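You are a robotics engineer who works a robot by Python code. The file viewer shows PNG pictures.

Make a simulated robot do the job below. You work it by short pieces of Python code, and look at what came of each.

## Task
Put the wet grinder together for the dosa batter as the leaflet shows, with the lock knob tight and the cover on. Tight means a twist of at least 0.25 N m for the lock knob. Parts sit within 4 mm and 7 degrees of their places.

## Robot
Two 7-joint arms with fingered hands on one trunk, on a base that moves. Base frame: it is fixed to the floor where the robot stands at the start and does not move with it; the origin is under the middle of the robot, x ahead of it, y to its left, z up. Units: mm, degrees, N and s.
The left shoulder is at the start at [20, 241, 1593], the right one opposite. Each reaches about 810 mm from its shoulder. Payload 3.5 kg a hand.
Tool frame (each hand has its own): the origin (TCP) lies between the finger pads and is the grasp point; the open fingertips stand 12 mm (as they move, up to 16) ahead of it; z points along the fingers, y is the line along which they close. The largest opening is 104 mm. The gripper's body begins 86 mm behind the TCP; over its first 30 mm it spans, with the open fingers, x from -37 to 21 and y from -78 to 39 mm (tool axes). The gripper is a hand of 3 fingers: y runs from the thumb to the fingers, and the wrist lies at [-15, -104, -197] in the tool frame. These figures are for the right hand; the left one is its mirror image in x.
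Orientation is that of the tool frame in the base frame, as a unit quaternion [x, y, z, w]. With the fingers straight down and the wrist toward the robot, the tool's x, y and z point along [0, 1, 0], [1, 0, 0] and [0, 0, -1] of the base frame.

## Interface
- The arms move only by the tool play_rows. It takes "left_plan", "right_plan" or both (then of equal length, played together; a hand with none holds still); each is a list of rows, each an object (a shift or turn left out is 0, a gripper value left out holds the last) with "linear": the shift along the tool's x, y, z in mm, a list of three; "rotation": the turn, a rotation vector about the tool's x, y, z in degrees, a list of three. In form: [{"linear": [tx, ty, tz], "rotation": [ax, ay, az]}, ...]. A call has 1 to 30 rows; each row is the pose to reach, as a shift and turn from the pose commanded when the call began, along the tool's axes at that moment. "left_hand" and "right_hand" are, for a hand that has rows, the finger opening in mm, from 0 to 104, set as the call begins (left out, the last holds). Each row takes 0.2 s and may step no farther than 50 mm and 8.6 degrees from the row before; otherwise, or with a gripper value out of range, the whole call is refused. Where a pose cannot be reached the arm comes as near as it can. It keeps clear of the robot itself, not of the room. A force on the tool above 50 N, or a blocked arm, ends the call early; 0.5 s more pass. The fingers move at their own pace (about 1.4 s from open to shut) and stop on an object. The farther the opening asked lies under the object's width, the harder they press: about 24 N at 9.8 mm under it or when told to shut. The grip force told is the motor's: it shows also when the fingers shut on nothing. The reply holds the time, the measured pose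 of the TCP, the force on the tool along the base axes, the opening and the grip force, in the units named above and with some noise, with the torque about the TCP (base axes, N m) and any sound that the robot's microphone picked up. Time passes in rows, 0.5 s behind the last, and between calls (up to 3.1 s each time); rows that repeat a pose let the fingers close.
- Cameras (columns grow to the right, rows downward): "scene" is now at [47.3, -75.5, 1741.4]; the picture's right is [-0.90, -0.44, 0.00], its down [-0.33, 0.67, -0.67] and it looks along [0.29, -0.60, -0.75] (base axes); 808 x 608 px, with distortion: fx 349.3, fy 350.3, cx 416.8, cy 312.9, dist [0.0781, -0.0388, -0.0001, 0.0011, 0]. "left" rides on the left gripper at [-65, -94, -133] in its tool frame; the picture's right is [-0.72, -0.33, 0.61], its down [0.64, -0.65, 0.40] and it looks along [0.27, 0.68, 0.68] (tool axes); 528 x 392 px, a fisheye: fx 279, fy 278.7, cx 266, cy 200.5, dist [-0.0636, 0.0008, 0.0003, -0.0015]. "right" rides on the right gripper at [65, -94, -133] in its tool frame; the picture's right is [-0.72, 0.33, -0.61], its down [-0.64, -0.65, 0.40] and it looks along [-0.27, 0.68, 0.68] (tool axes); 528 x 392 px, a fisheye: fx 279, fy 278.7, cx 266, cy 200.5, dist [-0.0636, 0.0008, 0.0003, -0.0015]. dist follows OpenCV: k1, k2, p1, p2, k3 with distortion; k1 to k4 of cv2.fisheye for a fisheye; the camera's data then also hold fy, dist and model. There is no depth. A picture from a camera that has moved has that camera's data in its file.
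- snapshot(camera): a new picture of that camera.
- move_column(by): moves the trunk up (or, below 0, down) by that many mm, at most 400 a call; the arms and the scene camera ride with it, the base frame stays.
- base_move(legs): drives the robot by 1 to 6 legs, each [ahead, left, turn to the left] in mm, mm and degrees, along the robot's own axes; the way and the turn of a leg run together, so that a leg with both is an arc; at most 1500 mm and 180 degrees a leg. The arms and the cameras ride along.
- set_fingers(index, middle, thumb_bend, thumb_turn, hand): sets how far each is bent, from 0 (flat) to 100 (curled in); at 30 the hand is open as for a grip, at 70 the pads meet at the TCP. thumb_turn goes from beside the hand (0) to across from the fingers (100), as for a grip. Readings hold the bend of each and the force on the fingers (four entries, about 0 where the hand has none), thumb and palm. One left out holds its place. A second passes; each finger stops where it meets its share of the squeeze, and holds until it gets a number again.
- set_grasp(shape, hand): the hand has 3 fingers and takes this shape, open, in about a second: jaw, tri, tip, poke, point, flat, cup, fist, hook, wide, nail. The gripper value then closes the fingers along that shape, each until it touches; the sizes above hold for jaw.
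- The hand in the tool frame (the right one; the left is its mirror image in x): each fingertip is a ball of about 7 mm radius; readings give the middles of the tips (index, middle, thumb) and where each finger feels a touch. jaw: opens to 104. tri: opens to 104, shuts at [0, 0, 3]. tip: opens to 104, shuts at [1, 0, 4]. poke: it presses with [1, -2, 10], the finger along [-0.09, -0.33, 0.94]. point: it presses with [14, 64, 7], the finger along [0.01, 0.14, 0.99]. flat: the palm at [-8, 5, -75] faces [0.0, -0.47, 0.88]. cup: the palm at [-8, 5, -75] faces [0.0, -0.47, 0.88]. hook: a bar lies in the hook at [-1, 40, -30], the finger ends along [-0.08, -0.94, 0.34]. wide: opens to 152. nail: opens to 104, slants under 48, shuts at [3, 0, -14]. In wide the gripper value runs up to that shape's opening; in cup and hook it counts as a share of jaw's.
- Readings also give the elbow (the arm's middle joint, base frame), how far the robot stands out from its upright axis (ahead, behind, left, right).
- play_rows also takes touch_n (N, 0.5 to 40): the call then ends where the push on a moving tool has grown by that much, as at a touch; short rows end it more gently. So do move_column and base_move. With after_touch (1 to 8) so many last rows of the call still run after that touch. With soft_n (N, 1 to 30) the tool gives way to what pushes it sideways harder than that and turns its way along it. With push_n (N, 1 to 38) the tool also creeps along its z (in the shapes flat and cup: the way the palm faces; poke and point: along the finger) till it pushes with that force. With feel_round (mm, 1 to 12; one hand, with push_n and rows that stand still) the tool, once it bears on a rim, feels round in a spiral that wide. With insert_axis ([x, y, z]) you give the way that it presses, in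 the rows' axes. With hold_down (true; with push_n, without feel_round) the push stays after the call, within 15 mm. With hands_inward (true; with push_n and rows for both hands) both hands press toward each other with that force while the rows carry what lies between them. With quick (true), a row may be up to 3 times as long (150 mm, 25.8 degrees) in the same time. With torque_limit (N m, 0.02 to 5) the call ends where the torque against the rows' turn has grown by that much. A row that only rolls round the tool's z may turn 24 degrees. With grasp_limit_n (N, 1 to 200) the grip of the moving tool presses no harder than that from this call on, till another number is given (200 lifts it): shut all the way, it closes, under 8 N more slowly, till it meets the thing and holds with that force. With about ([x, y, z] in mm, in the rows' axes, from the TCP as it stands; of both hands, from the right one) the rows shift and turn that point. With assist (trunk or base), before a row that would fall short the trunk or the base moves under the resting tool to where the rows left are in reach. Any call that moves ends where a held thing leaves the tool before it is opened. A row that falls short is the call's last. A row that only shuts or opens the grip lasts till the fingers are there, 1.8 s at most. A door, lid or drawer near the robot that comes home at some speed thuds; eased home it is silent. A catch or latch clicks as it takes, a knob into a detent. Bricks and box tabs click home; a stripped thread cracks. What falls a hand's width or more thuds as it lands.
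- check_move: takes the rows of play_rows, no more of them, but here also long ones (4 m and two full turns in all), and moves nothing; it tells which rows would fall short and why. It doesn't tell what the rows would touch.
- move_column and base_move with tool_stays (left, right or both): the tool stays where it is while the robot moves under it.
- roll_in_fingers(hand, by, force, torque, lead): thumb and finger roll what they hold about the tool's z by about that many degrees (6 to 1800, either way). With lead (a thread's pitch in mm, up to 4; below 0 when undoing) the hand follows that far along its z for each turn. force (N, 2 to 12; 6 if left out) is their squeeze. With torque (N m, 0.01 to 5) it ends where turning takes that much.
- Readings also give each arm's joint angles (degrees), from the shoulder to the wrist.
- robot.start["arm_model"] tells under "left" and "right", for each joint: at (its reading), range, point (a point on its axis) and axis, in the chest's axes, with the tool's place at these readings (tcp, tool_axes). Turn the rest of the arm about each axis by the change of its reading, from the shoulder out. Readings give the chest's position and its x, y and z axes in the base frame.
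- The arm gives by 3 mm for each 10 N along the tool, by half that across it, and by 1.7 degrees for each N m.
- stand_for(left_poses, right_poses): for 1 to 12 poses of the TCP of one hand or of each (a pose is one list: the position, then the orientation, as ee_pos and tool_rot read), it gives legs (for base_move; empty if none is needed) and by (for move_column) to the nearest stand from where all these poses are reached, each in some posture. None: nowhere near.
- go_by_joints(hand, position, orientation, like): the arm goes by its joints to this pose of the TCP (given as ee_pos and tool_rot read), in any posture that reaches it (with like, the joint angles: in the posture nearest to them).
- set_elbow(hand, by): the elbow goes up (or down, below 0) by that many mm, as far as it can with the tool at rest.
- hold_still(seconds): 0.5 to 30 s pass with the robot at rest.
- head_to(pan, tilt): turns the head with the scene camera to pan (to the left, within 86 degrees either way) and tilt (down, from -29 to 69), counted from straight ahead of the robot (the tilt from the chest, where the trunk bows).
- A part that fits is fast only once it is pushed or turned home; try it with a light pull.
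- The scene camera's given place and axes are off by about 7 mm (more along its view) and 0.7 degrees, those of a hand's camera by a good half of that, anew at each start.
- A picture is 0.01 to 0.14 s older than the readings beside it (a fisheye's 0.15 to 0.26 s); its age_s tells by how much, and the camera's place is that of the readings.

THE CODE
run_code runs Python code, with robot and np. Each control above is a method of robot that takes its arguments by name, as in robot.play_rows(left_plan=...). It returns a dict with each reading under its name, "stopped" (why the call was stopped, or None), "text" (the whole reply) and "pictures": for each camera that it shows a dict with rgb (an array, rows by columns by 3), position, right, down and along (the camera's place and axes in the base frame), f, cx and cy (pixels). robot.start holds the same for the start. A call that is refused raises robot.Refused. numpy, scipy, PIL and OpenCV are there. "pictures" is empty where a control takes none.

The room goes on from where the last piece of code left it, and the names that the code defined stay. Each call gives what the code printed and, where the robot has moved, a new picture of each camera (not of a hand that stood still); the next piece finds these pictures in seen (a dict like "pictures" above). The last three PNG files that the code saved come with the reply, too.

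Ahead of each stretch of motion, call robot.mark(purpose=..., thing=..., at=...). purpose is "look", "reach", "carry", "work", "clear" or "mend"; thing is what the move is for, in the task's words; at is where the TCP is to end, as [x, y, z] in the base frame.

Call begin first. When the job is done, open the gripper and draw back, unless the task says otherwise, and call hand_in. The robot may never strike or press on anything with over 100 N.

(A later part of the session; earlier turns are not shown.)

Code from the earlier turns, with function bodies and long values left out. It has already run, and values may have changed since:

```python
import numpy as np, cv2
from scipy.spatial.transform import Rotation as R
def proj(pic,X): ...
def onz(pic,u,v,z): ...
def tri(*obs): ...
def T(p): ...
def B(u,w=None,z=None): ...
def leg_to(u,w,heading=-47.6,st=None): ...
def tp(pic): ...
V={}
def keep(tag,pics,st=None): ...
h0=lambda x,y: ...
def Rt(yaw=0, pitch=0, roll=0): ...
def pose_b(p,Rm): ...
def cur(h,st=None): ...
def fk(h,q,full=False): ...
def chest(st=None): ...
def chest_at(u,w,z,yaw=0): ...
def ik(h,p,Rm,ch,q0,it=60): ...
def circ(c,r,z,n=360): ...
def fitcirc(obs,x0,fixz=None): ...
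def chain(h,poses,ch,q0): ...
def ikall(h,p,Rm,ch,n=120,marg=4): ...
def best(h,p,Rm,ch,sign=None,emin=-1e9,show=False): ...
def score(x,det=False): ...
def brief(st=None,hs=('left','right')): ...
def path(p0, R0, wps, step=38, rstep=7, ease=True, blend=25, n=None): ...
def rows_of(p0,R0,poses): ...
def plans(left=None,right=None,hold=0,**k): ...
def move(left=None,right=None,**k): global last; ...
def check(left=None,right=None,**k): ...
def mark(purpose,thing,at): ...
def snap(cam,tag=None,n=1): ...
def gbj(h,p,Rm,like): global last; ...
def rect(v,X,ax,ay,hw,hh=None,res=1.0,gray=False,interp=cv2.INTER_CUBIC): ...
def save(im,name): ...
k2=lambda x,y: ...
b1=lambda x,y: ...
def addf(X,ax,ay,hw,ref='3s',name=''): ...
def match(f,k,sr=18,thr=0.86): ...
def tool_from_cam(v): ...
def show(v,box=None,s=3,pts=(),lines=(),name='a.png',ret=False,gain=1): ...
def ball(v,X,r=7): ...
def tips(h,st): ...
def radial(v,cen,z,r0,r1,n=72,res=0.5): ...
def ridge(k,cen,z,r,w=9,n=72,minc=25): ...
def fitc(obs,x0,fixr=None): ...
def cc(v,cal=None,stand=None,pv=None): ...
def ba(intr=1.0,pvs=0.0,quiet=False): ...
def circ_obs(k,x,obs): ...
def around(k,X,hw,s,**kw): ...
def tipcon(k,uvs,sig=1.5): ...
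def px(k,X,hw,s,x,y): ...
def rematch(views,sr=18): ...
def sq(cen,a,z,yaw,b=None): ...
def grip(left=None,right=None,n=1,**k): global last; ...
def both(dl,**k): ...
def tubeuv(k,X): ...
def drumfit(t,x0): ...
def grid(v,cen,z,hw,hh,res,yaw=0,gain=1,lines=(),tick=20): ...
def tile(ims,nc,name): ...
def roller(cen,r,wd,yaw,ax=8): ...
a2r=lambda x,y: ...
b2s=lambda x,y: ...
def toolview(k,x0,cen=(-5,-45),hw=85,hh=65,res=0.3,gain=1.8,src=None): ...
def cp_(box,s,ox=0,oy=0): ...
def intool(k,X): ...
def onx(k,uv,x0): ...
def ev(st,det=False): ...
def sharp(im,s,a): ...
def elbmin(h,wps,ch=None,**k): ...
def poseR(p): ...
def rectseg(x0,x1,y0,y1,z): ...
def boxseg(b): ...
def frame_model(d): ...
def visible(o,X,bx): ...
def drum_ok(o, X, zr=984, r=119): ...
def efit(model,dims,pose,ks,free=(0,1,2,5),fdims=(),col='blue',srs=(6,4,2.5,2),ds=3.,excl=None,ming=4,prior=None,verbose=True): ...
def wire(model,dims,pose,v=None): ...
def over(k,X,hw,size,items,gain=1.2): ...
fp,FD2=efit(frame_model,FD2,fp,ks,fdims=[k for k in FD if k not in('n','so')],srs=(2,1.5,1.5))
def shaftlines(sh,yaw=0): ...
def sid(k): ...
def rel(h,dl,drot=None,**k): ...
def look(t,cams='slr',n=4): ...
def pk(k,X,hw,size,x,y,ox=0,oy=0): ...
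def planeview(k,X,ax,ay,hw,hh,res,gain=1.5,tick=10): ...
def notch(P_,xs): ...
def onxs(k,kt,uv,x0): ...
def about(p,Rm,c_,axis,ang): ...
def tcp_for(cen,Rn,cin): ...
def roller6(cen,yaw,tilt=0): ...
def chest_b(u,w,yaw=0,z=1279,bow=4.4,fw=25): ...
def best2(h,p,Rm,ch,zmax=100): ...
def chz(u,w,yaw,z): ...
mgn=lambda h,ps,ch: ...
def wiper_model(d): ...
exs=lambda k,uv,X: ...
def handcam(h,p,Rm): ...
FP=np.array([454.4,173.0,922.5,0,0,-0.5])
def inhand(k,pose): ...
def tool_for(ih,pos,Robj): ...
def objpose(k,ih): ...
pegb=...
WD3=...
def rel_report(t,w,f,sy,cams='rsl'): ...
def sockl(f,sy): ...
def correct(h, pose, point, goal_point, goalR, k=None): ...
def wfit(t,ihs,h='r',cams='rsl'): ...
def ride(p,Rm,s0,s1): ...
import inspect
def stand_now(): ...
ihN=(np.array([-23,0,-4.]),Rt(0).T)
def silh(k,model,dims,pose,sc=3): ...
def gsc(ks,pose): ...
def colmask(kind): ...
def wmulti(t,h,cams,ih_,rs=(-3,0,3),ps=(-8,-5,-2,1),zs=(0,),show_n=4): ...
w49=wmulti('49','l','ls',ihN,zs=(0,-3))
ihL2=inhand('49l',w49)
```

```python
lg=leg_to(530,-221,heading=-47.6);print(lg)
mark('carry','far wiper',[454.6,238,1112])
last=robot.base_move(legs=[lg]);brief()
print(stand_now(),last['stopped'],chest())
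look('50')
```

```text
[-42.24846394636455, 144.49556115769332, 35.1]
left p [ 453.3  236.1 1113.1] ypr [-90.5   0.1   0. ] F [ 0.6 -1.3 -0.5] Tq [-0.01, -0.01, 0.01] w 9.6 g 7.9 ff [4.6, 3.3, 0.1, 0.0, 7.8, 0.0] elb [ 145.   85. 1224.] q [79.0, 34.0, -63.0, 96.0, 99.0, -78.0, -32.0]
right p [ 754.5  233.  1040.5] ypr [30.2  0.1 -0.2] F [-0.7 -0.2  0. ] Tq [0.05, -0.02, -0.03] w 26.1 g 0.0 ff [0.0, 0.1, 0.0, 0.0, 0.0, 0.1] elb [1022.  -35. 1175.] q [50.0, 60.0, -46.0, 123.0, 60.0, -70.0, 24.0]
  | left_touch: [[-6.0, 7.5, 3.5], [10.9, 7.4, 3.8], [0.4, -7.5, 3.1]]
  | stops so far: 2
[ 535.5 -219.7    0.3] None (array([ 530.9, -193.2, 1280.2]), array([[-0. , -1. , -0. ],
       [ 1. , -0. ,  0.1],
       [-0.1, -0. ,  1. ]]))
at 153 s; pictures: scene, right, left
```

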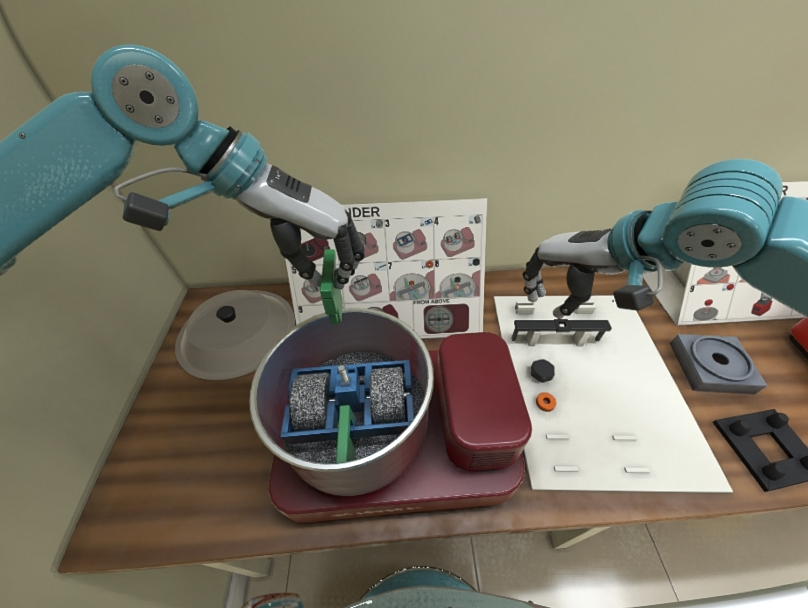

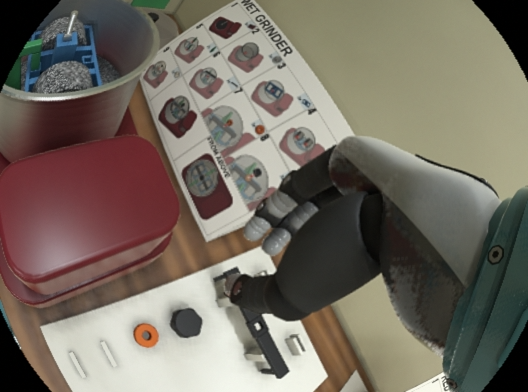

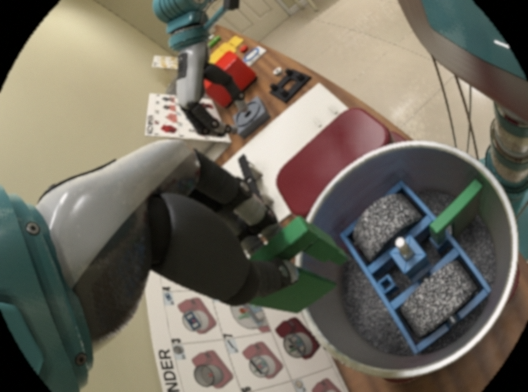

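```python
f50,_=efit(frame_model,FD2,FP,['50s','50l','50r'],free=(0,1,5),srs=(4,2,1.5))
for k in ['50s','50l','50r']: efit(frame_model,FD2,f50,[k],free=(0,1,5),srs=(3,2,1.5))
w50=wmulti('50','l','ls',(np.array([-23,0,-4.5]),Rt(0).T),ps=(-3,0,2),zs=(0,-2));print(inhand('50l',w50)[0],pegb(w50))
tile([over(k,w50[:3]+poseR(w50)@[-30,0,-40],hw,500,[(wiper_model,WD3,w50)]) for k,hw in [('50s',60),('50l',90)]]+[over(k,f50[:3]+[0,30,0],hw,500,[(frame_model,FD2,f50),sockl(f50,41.7)]) for k,hw in [('50l',50),('50r',40)]],2,'a.png')
```

```text
pose [453.71, 171.84, 922.5, 0.0, 0.0, -0.2] {'50s': (517, 0.25), '50l': (319, 0.46), '50r': (223, 0.75)} {}
pose [453.75, 171.89, 922.5, 0.0, 0.0, -0.4] {'50s': (510, 0.25)} {}
pose [454.04, 172.1, 922.5, 0.0, 0.0, 0.23] {'50l': (312, 0.43)} {}
pose [450.15, 170.04, 922.5, 0.0, 0.0, 1.08] {'50r': (278, 0.39)} {}
43 [ 453.6  215.2 1119.5   -1.6   -0.5  -90.2]
43 [ 453.6  215.2 1119.5   -1.6   -0.5  -90.2]
43 [ 453.6  215.2 1119.5   -1.6   -0.5  -90.2]
43 [ 453.6  215.2 1119.5   -1.6   -0.5  -90.1]
[-22.1   0.9  -6.4] [ 451.7  214.6 1053. ]
at 153 s; pictures: a.png
```

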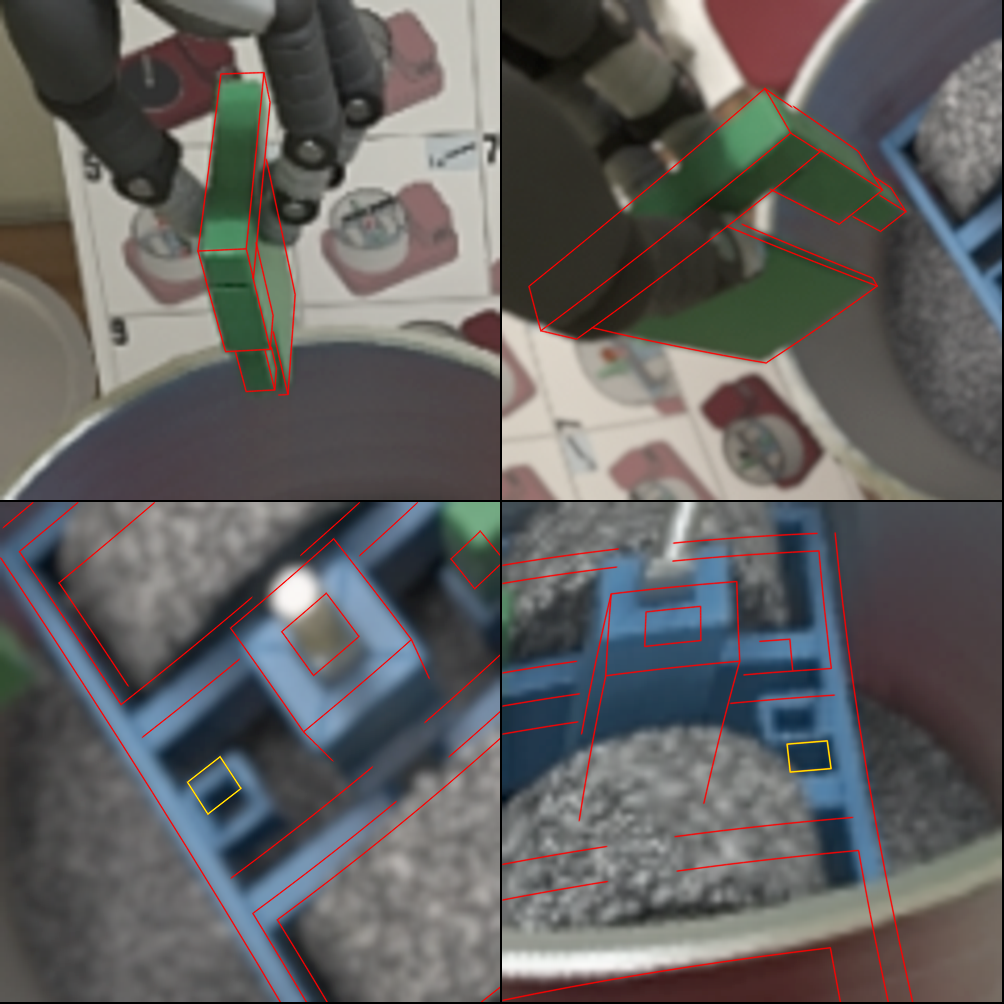

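```python
w_=w50.copy();w_[3]=-1.0;w_[4]=0
pt,Rn=correct('left',w_,pegb(w50),[453.8,213.8,930],poseR([0,0,0,0,0,-90.4]),'50l');print(pt,R.from_matrix(Rn@Rt(0).T).as_euler('ZYX',degrees=True))
mark('carry','far wiper',pt)
move(left=[(pt+[0,-1,60],Rn),(pt,Rn)],step=28)
look('51')
f51,_=efit(frame_model,FD2,FP,['51s','51l'],free=(0,1,5),srs=(4,2,1.5))
w51=wmulti('51','l','ls',inhand('50l',w50),ps=(-2,0,2),rs=(-2,0,2),zs=(0,-2));print(inhand('51l',w51)[0],pegb(w51))
rel_report('51',w51,f51,41.7,'ls')
tile([over(k,pegb(w51)+[0,0,10],hw,600,[(wiper_model,WD3,w51),sockl(f51,41.7)]) for k,hw in [('51s',45),('51l',50)]],2,'a.png')
```

```text
[454.5 235.2 990.1] [-90.7   0.1   1.1]
left p [456.4 236.5 990.2] ypr [-90.7   0.8  -0.1] F [-0.2 -1.4  0.3] Tq [0.01, 0.03, 0.01] w 9.6 g 8.0 ff [4.5, 3.2, 0.1, 0.0, 7.8, 0.0] elb [ 143.   66. 1164.] q [66.0, 34.0, -67.0, 94.0, 91.0, -67.0, -41.0]
  | left_touch: [[-5.7, 6.7, 4.2], [11.1, 6.5, 4.4], [0.0, -7.1, 2.8]]
  | left joints allow a turn about the tool's z of: [140.0, -190.0]
  | stops so far: 2
pose [453.8, 172.7, 922.5, 0.0, 0.0, -0.57] {'51s': (489, 0.4), '51l': (381, 0.5)} {}
102 [456.5 214.5 995.5  -3.7  -1.  -89.4]
103 [456.5 214.6 995.5  -3.7  -1.1 -89.4]
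104 [456.5 214.5 995.5  -3.7  -1.  -89.4]
104 [456.5 214.5 995.5  -3.7  -1.  -89.4]
[-22.    1.6  -5.8] [452.1 213.3 929.1]
51l peg [452.2 213.3 929.1] peg-socket [-1.7 -1.4  6.6]
51s peg [452.  214.2 929.1] peg-socket [-2.8  0.4  6.6]
at 155 s; pictures: scene, left, a.png
```

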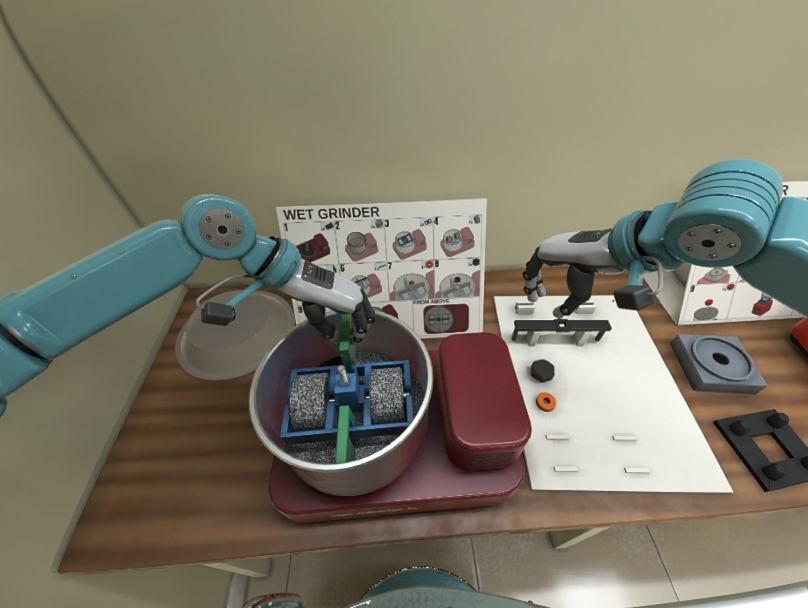

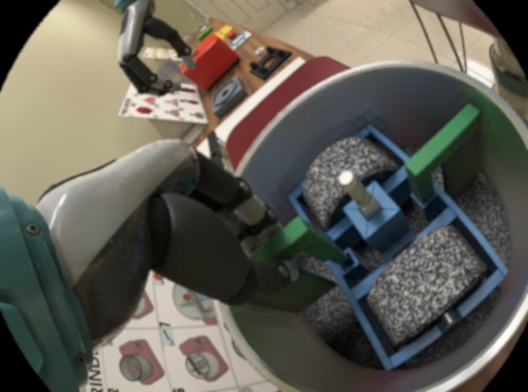

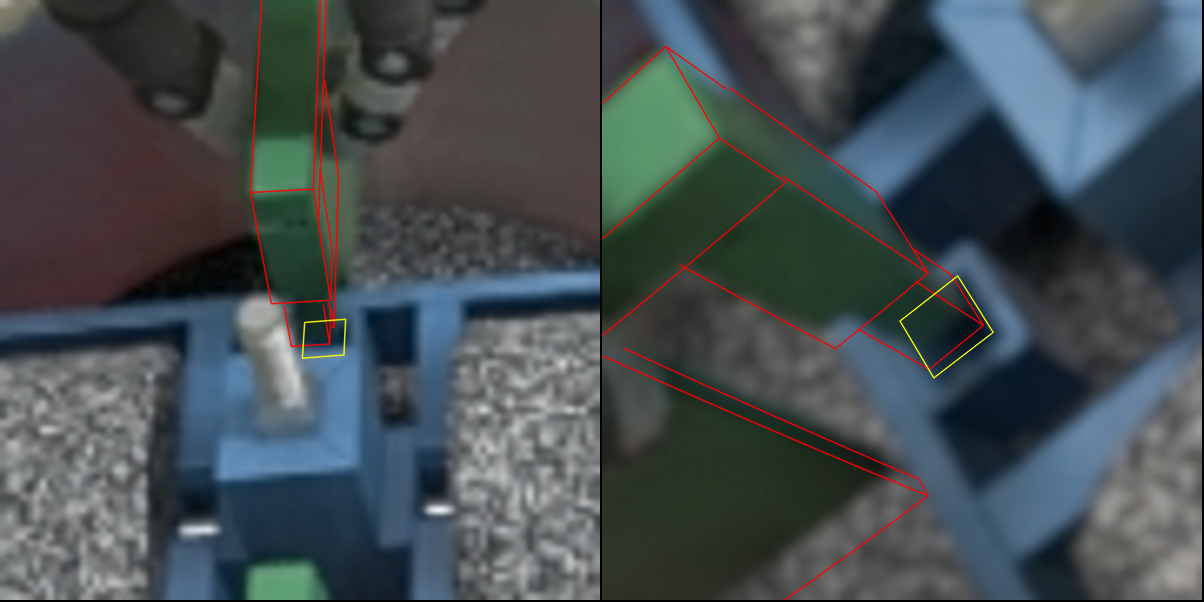

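```python
ih50=inhand('50l',w50);w51b=objpose('51l',ih50);print(w51b,pegb(w51b),tool_from_cam(V['51l'])[0])
look('51',cams='ls',n=8)
X=pegb(w51b)+[0,0,10]
tile([over('51s',X,35,600,[(wiper_model,WD3,w51b),sockl(f51,41.7)],gain=1.6),over('51l',X,40,600,[(wiper_model,WD3,w51b),sockl(f51,41.7)],gain=1.8),over('51s',X,35,600,[],gain=1.6),over('51l',X,40,600,[],gain=1.8)],2,'a.png')
```

```text
[455.7 214.4 996.1  -0.9  -0.6 -90.3] [454.7 213.7 929.6] [455.2 236.5 989.6]
at 155 s; pictures: a.png
```

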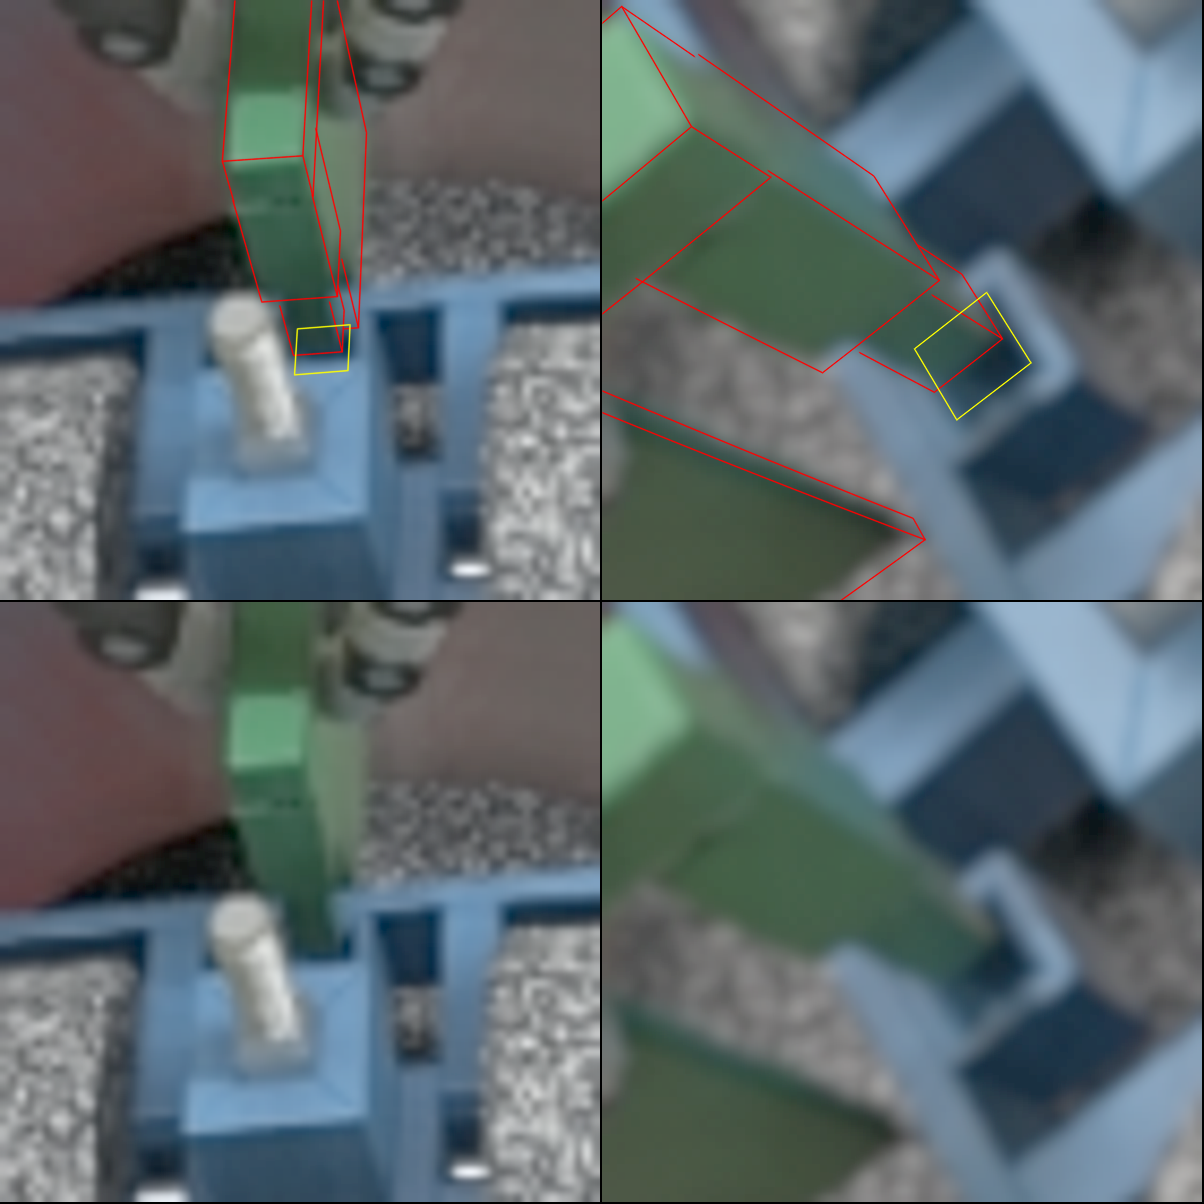

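```python
mark('carry','far wiper',[455,237,956])
rel('left',[[0,0.5,-4],[0,0.5,-36]],step=5,touch_n=3)
print(last['stopped'])
look('52','ls')
w52=objpose('52l',ih50);print(w52,tool_from_cam(V['52l'])[0])
X=w52[:3]+[0,0,-35]
tile([over('52s',X,45,600,[(wiper_model,WD3,w52),sockl(f51,41.7)],gain=1.6),over('52l',X,65,600,[(wiper_model,WD3,w52),sockl(f51,41.7)],gain=1.8)],2,'a.png')
```

```text
STOPPED: stopped in row 9 (left hand): the force on the tool changed by as much as was asked; the commanded pose now lies on the row's line, as far along as the tool got
left p [455.7 236.9 957.2] ypr [-90.7   0.8  -0.1] F [ 0.4 -0.5  0.4] Tq [0.0, -0.03, 0.01] w 9.6 g 8.2 ff [4.8, 3.3, 0.0, 0.0, 8.0, 0.0] elb [ 146.   63. 1151.] q [63.0, 34.0, -69.0, 91.0, 90.0, -64.0, -44.0]
  | left_touch: [[-5.4, 7.7, 4.1], [11.3, 6.4, 4.8], [-0.2, -7.0, 3.2]]
  | left joints allow a turn about the tool's z of: [140.0, -190.0]
  | stops so far: 2
  | stopped in row 9 (left hand): the force on the tool changed by as much as was asked; the commanded pose now lies on the row's line, as far along as the tool got
stopped in row 9 (left hand): the force on the tool changed by as much as was asked; the commanded pose now lies on the row's line, as far along as the tool got
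[455.8 215.  964.   -0.9  -0.7 -90.3] [455.3 237.1 957.4]
at 157 s; pictures: scene, left, a.png
```

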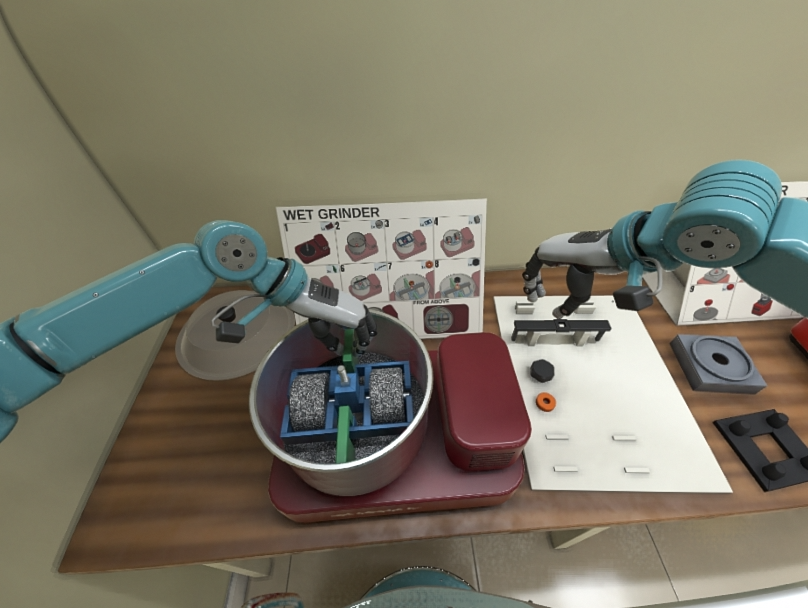

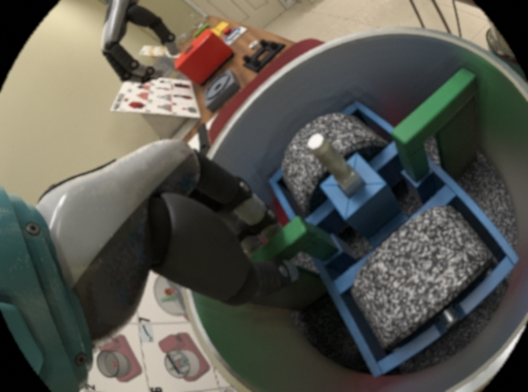

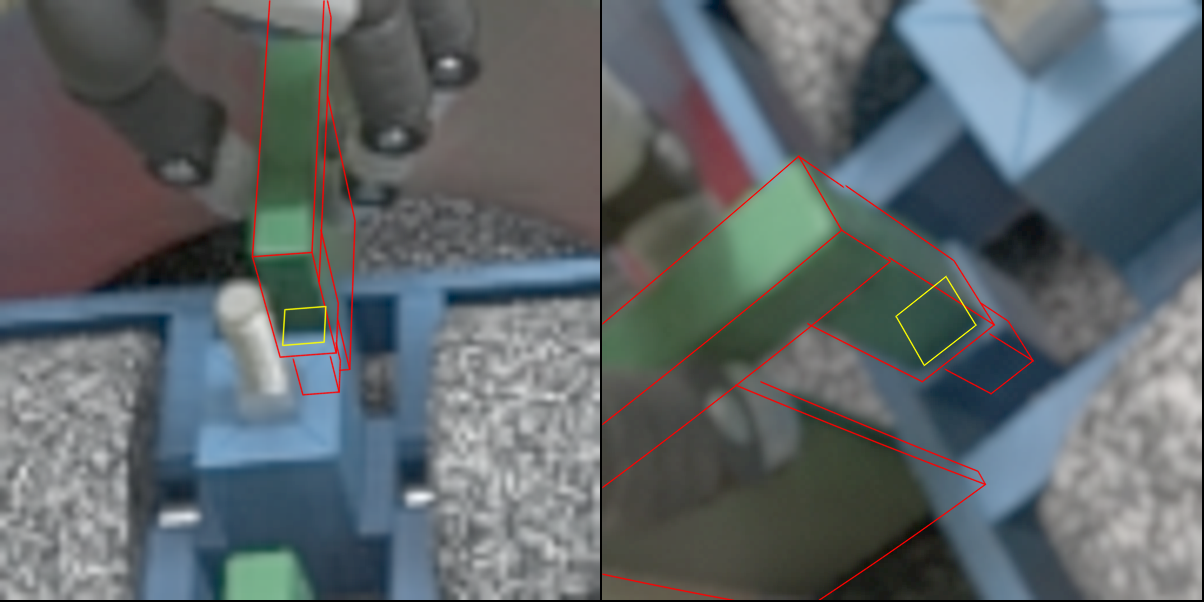

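```python
Xb=np.array([886,360,812.])
tile([over(k,Xb,hw,600,[],gain=1.7) for k,hw in [('46r',55),('46l',80),('49s',55),('50r',70),('47l',110),('52s',55)]],3,'a.png')
```

```text
at 157 s; pictures: a.png
```

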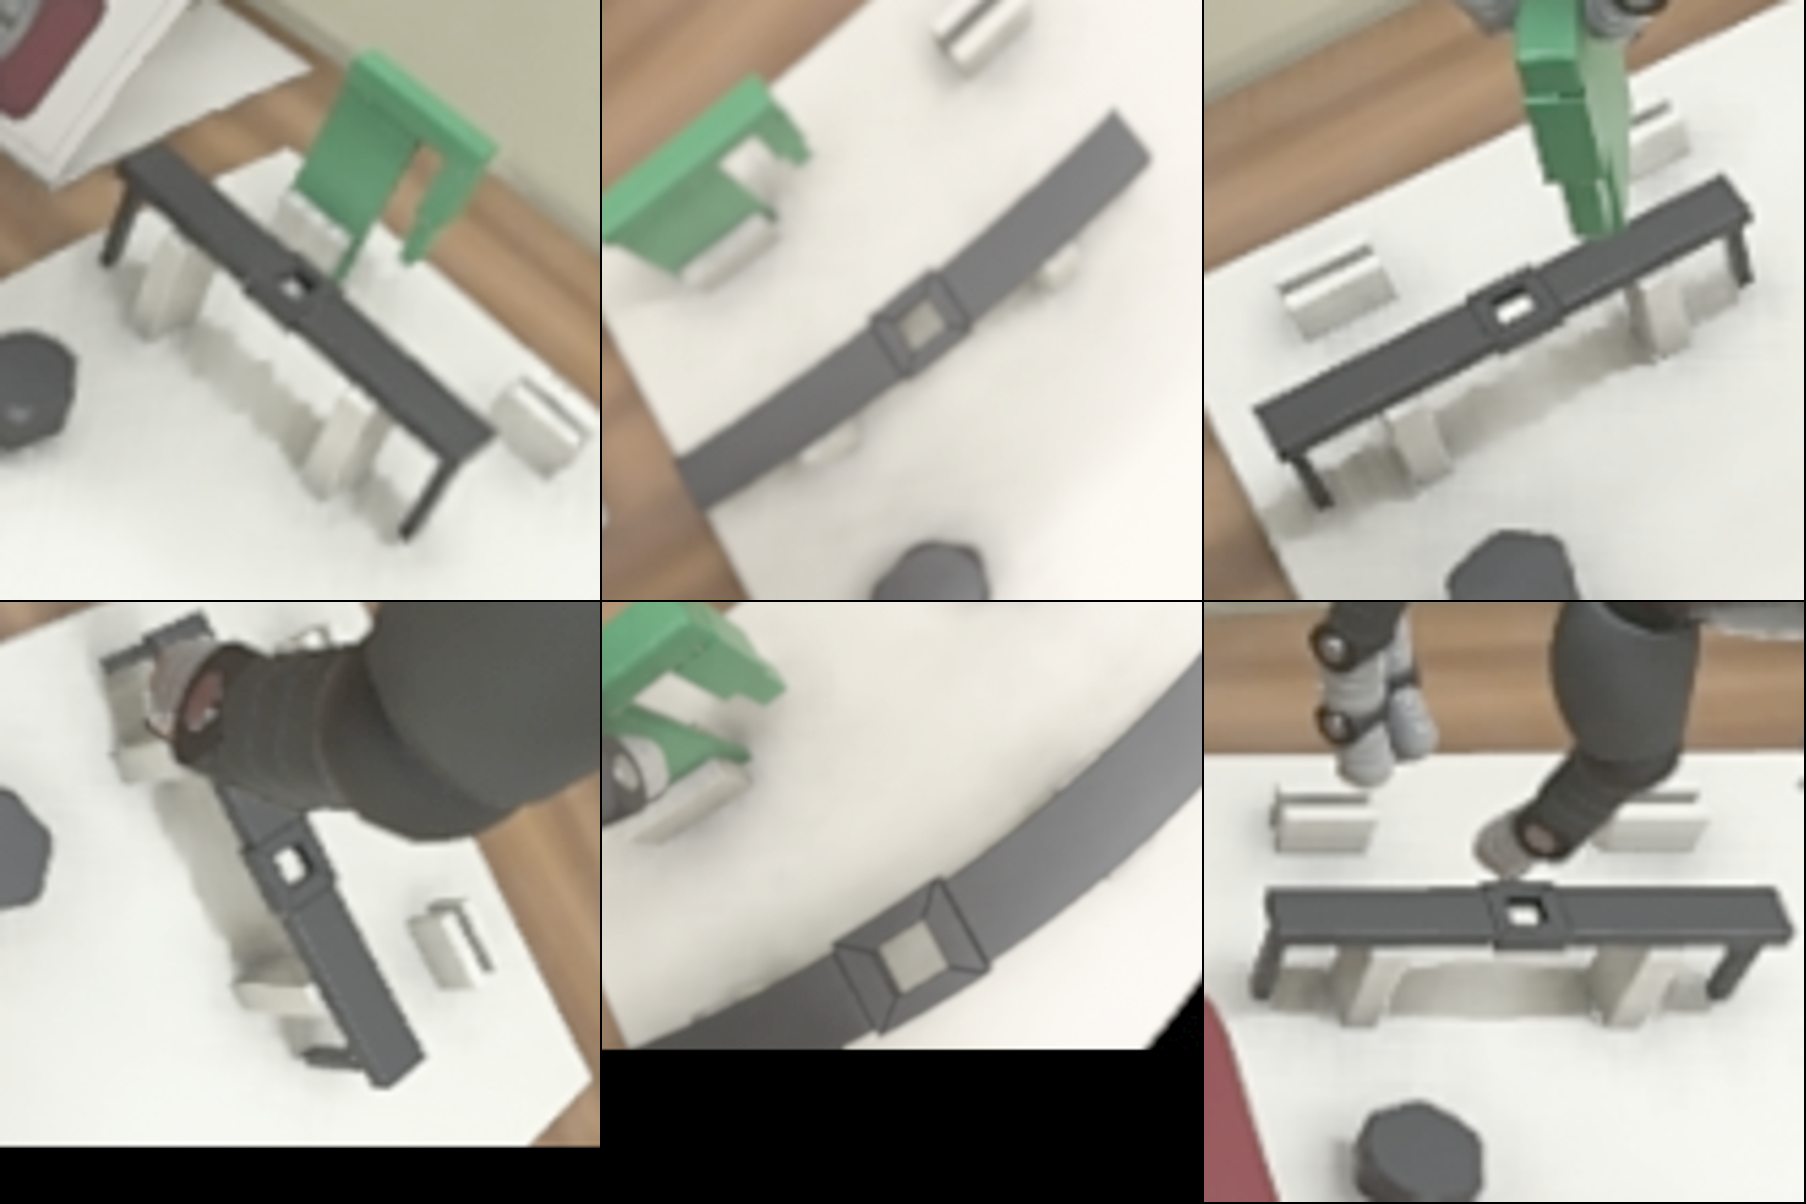

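```python
hole=tri(pk('46r',Xb,55,600,297,284),pk('46l',Xb,80,600,922,325,602,0),pk('49s',Xb,55,600,1513,305,1204,0),pk('50r',Xb,70,600,291,863,0,602),pk('47l',Xb,110,600,912,957,602,602),pk('52s',Xb,55,600,1524,910,1204,602));print(hole)
legR=tri(pk('46r',Xb,55,600,406,535),pk('49s',Xb,55,600,1746,282,1204,0),pk('50r',Xb,70,600,307,1055,0,602),pk('52s',Xb,55,600,1718,995,1204,602));print(legR)
legL=tri(pk('46r',Xb,55,600,107,262),pk('49s',Xb,55,600,1326,502,1204,0),pk('50r',Xb,70,600,105,665,0,602),pk('52s',Xb,55,600,1263,995,1204,602));print(legL)
def bar_model(d):
    L_,W_,t_,hs,a,lx,lw,lv,ld=[d[k] for k in('L','W','t','hs','a','lx','lw','lv','ld')]
    bx=np.array([((-L_,-W_,-t_),(-hs,W_,0)),((hs,-W_,-t_),(L_,W_,0)),((-hs,-hs,-t_),(-a,hs,0)),((a,-hs,-t_),(hs,hs,0)),((-a,-hs,-t_),(a,-a,0)),((-a,a,-t_),(a,hs,0)),((lx-lw,-lv,-ld),(lx+lw,lv,-t_)),((-lx-lw,-lv,-ld),(-lx+lw,lv,-t_))],float)
    sg=[]
    for z_ in(0,-t_):
        for s in(1,-1):
            sg+=[((s*hs,W_,z_),(s*L_,W_,z_)),((s*hs,-W_,z_),(s*L_,-W_,z_)),((s*L_,-W_,z_),(s*L_,W_,z_)),((-hs,s*hs,z_),(hs,s*hs,z_)),((-a,s*a,z_),(a,s*a,z_)),((s*a,-a,z_),(s*a,a,z_))]
    sg=[np.array(s,float) for s in sg]+[np.array(s,float) for b in bx[6:] for s in boxseg(b)[:4]+boxseg(b)[8:]]
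    return np.array(sg,float),bx
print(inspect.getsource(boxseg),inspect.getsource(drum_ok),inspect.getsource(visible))
```

```text
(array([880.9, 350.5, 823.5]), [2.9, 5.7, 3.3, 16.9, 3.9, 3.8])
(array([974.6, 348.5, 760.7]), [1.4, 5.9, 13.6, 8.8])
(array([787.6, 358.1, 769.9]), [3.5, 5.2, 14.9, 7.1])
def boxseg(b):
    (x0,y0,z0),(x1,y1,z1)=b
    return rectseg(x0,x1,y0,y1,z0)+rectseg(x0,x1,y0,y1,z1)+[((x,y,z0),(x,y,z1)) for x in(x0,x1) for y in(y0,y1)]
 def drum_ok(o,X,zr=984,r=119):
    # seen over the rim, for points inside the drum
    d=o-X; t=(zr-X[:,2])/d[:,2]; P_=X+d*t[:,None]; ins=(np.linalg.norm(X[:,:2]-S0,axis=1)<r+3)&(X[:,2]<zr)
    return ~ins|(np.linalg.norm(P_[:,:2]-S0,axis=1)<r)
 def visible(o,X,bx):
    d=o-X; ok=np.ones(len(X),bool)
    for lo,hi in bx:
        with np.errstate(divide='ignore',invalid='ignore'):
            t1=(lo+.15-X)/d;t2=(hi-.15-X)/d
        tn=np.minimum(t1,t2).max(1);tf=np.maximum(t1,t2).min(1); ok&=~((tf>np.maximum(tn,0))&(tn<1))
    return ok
at 157 s; pictures: none, as the robot has not moved
```

```python
hole=tri(pk('46r',Xb,55,600,297,284),pk('46l',Xb,80,600,922,325,602,0),pk('49s',Xb,55,600,1513,305,1204,0),pk('47l',Xb,110,600,912,957,602,602));print(hole)
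H0=hole[0]
look('52','r')
for k in['45r','50r','52r']: print(k,V[k]['position'],V[k]['along'].round(4),V[k]['right'].round(4),tool_from_cam(V[k])[0])
mk=lambda X,r=6:np.array([X+[-r,0,0],X+[r,0,0],X,X+[0,r,0],X+[0,-r,0]])
its=[[mk(H0)],[mk(np.array([813.5,203.5,775]))],[mk(np.array([825.4,266.3,790]))]]
tile([over(k,np.array([850,290,800.]),hw,600,its,gain=1.5) for k,hw in [('45r',110),('50r',110),('52r',110),('45s',60),('52s',60),('49s',65)]],3,'a.png')
```

```text
(array([884.5, 346.9, 828. ]), [0.9, 1.4, 1.4, 0.6])
45r [ 812.   116.4 1172.3] [-0.1  0.7 -0.7] [0.5 0.6 0.6] [ 820.7  231.7 1040.1]
50r [ 746.5  118.8 1173.5] [-0.1  0.7 -0.7] [0.5 0.6 0.6] [ 756.1  234.2 1041.4]
52r [ 746.7  118.6 1171.9] [-0.1  0.7 -0.7] [0.5 0.6 0.6] [ 755.7  233.9 1039.7]
at 157 s; pictures: a.png
```

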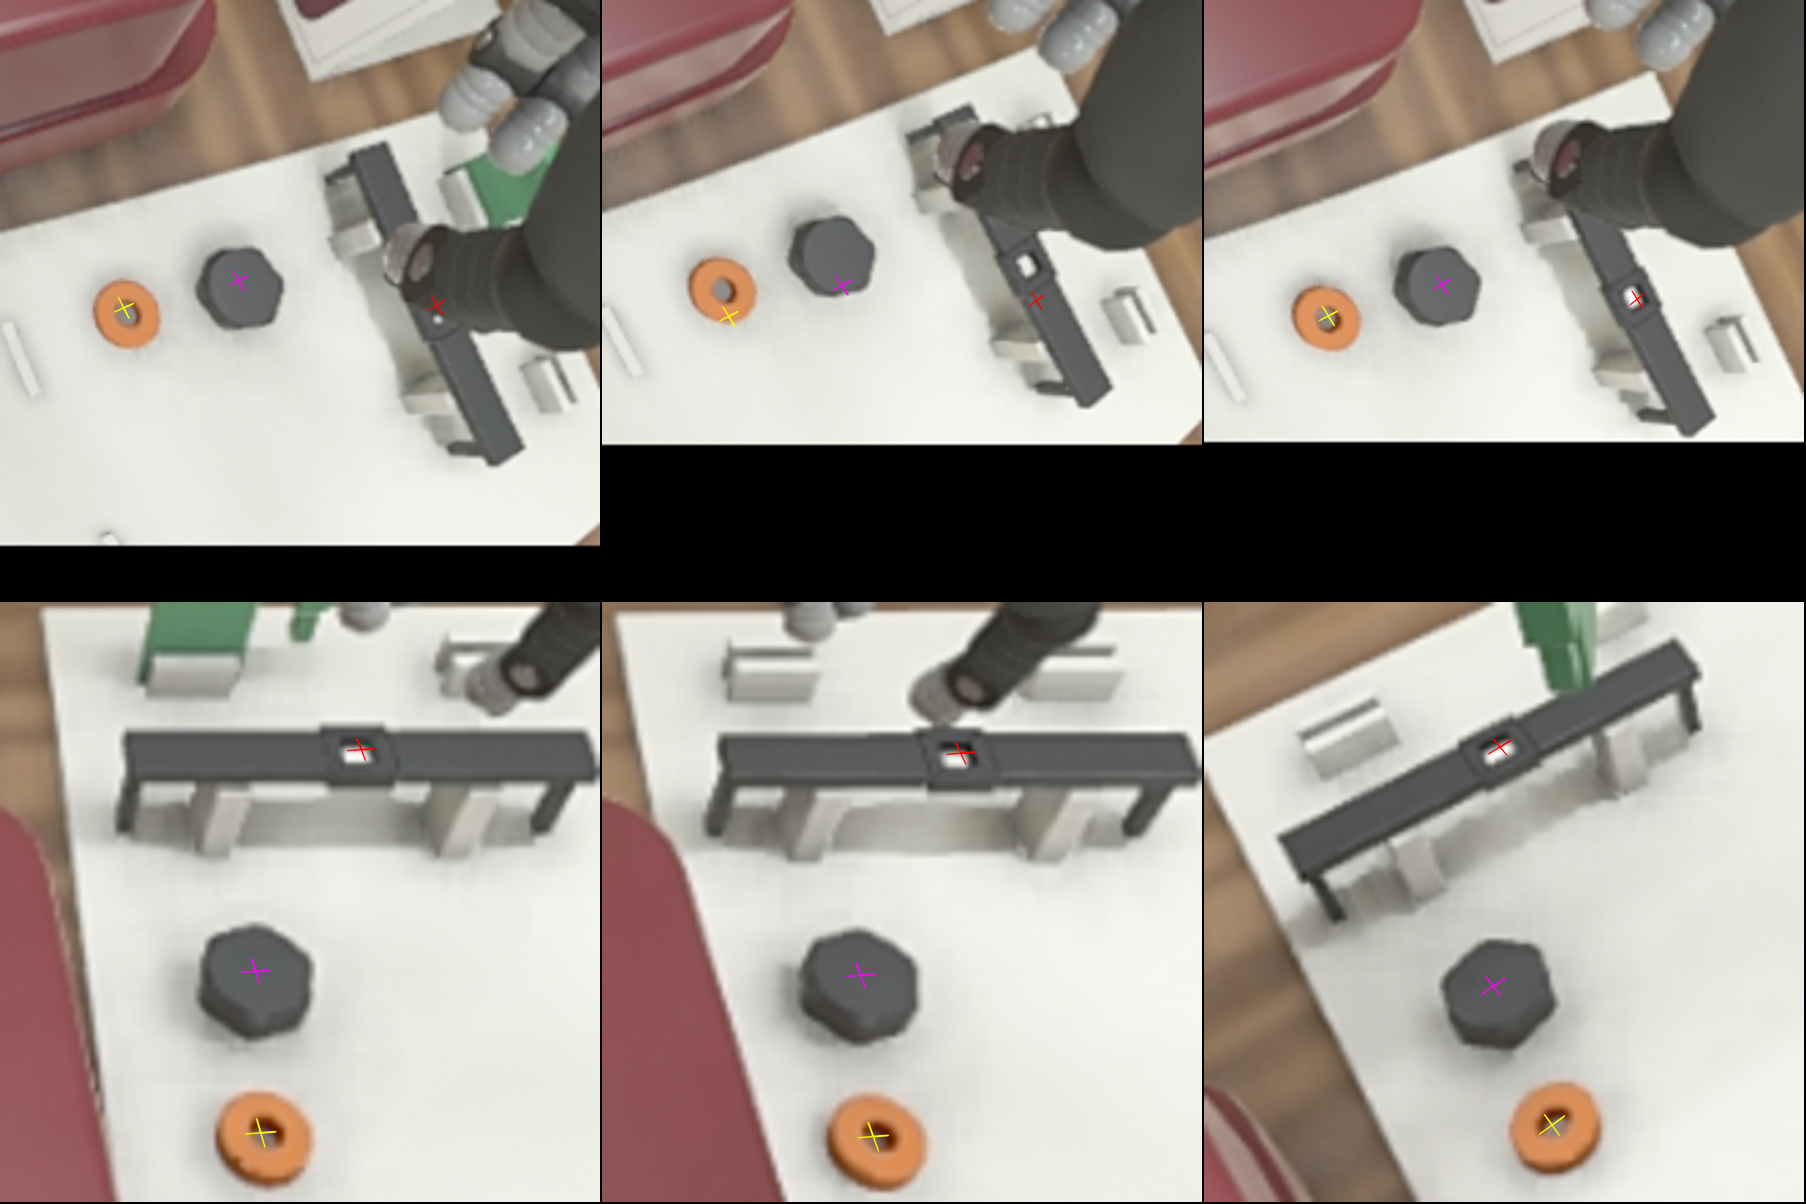

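```python
BD=dict(L=98,W=10.5,t=8,hs=13,a=6.5,lx=91,lw=3,lv=4,ld=55)
b0=np.array([884,348,827,0,0,-5.2])
kb=['46r','46l','46s','48l','49s','52s','52r','35r','49l']
b1_,_=efit(bar_model,BD,b0,kb,col='dark2',free=(0,1,2,5),fdims=('L','W'),srs=(5,3,2),ds=2)
bp,BD2=efit(bar_model,_,b1_,kb,col='dark2',free=(0,1,2,5),fdims=('L','W','t','hs','a','lx','lw','lv','ld'),srs=(3,2,2,1.5),ds=1.5)
tile([over(k,Xb,hw,600,[(bar_model,BD2,bp)],gain=1.7) for k,hw in [('46r',55),('46l',80),('49s',55),('52r',70),('48l',110),('52s',55)]],3,'a.png')
```

```text
pose [884.14, 347.39, 827.08, 0.0, 0.0, -5.32] {'46r': (469, 0.58), '46l': (355, 0.4), '46s': (461, 0.2), '48l': (158, 1.32), '49s': (461, 0.18), '52s': (453, 0.25), '52r': (412, 0.27), '35r': (144, 0.31), '49l': (223, 0.75)} {'L': 98.4, 'W': 12.0}
pose [883.79, 347.57, 826.71, 0.0, 0.0, -5.31] {'46r': (612, 0.57), '46l': (453, 0.26), '46s': (617, 0.11), '48l': (105, 1.28), '49s': (617, 0.11), '52s': (614, 0.18), '52r': (525, 0.16), '35r': (170, 0.15), '49l': (269, 0.64)} {'L': 97.9, 'W': 12.1, 't': 7.3, 'hs': 14.2, 'a': 6.7, 'lx': 92.2, 'lw': 3.5, 'lv': 3.4, 'ld': 55.5}
at 157 s; pictures: a.png
```

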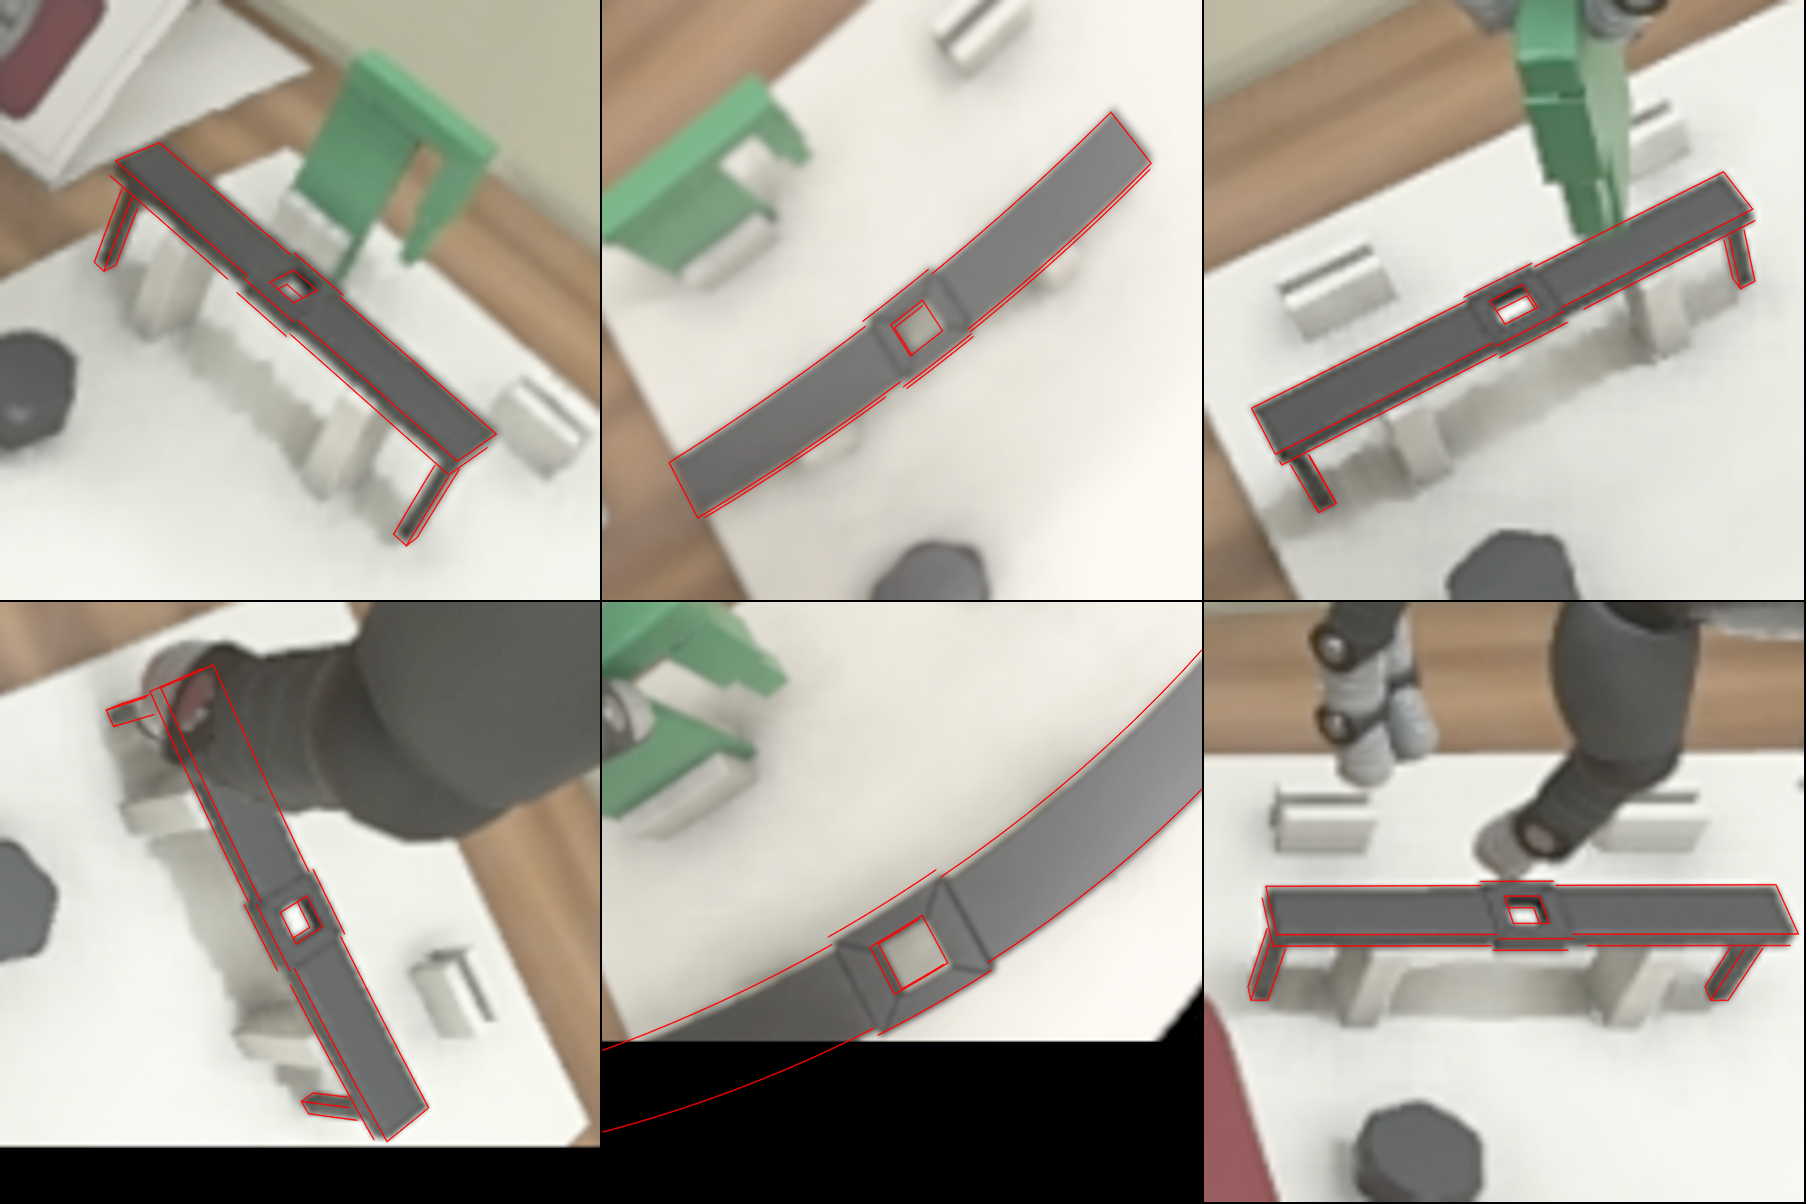

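```python
ch=chest()
gb=bp[:3]+poseR(bp)@[-2.5,0,0.0];Rb=Rt(bp[5]);print(gb)
print(best2('right',gb,Rb,ch),best2('right',np.array([452,173,970.]),Rt(-0.5),ch),best2('right',np.array([452,173,1075.]),Rt(-0.5),ch))
check(right=[(gb+[-15,-15,90],Rt(0)),(gb+[0,0,45],Rb),(gb,Rb)])
check(right=[(gb+[0,0,45],Rb),(gb,Rb),(gb+[0,0,100],Rb),([750,280,1060],Rt(-3)),([452,173,1075.],Rt(-.5)),([452,173,970.],Rt(-.5))],step=48)
pl,Rl=cur('left')
for LPk in [([310,270,1045],Rt(-60)),([300,290,1045],Rt(-55)),([300,260,1040],Rt(-70)),([290,300,1040],Rt(-45))]:
    v=handcam('left',*LPk);print(LPk[0],v['position'],proj(v,np.array([[454,173.6,1002],[362,174,922],[546,173,922],[454,173.6,1070]])).round(0).tolist(),elbmin('left',[(pl+[0,0,75],Rl),LPk]))
```

```text
[881.3 347.8 826.7]
(array([ 53.,  47., -73.,  73.,  38., -40.,  50.]), array([ 975.,    2., 1137.]), 70) (array([  82.,   -1., -101.,  103.,   41.,  -94.,  109.]), array([ 737.,  121., 1213.]), 21) (array([102.,  -2., -97., 107.,  60., -93., 110.]), array([ 736.,  126., 1316.]), 21)
10 rows: every row is in reach
right fingertips at the last pose, as now bent (base frame): [[279.0, -1197.0, 824.0], [265.0, -1207.0, 824.0], [249.0, -1168.0, 825.0]]
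23 rows: every row is in reach
right fingertips at the last pose, as now bent (base frame): [[479.0, -777.0, 967.0], [467.0, -788.0, 967.0], [447.0, -751.0, 968.0]]
[310, 270, 1045] [ 262.2  167.3 1178.1] [[397.0, 90.0], [435.0, 216.0], [398.0, 87.0], [367.0, 32.0]] [134, 130, 116, 94, 75, 60, 51, 47]
[300, 290, 1045] [ 261.4  183.5 1178.1] [[428.0, 81.0], [458.0, 211.0], [425.0, 79.0], [404.0, 20.0]] [134, 130, 119, 101, 85, 71, 60, 53, 51]
[300, 260, 1040] [ 235.1  167.2 1173.1] [[355.0, 85.0], [410.0, 197.0], [359.0, 88.0], [319.0, 33.0]] [134, 130, 117, 95, 76, 59, 50, 46]
[290, 300, 1040] [ 270.4  188.4 1173.1] [[467.0, 80.0], [478.0, 218.0], [461.0, 77.0], [449.0, 13.0]] [134, 130, 118, 101, 86, 74, 63, 55, 50, 48]
at 157 s; pictures: scene
```

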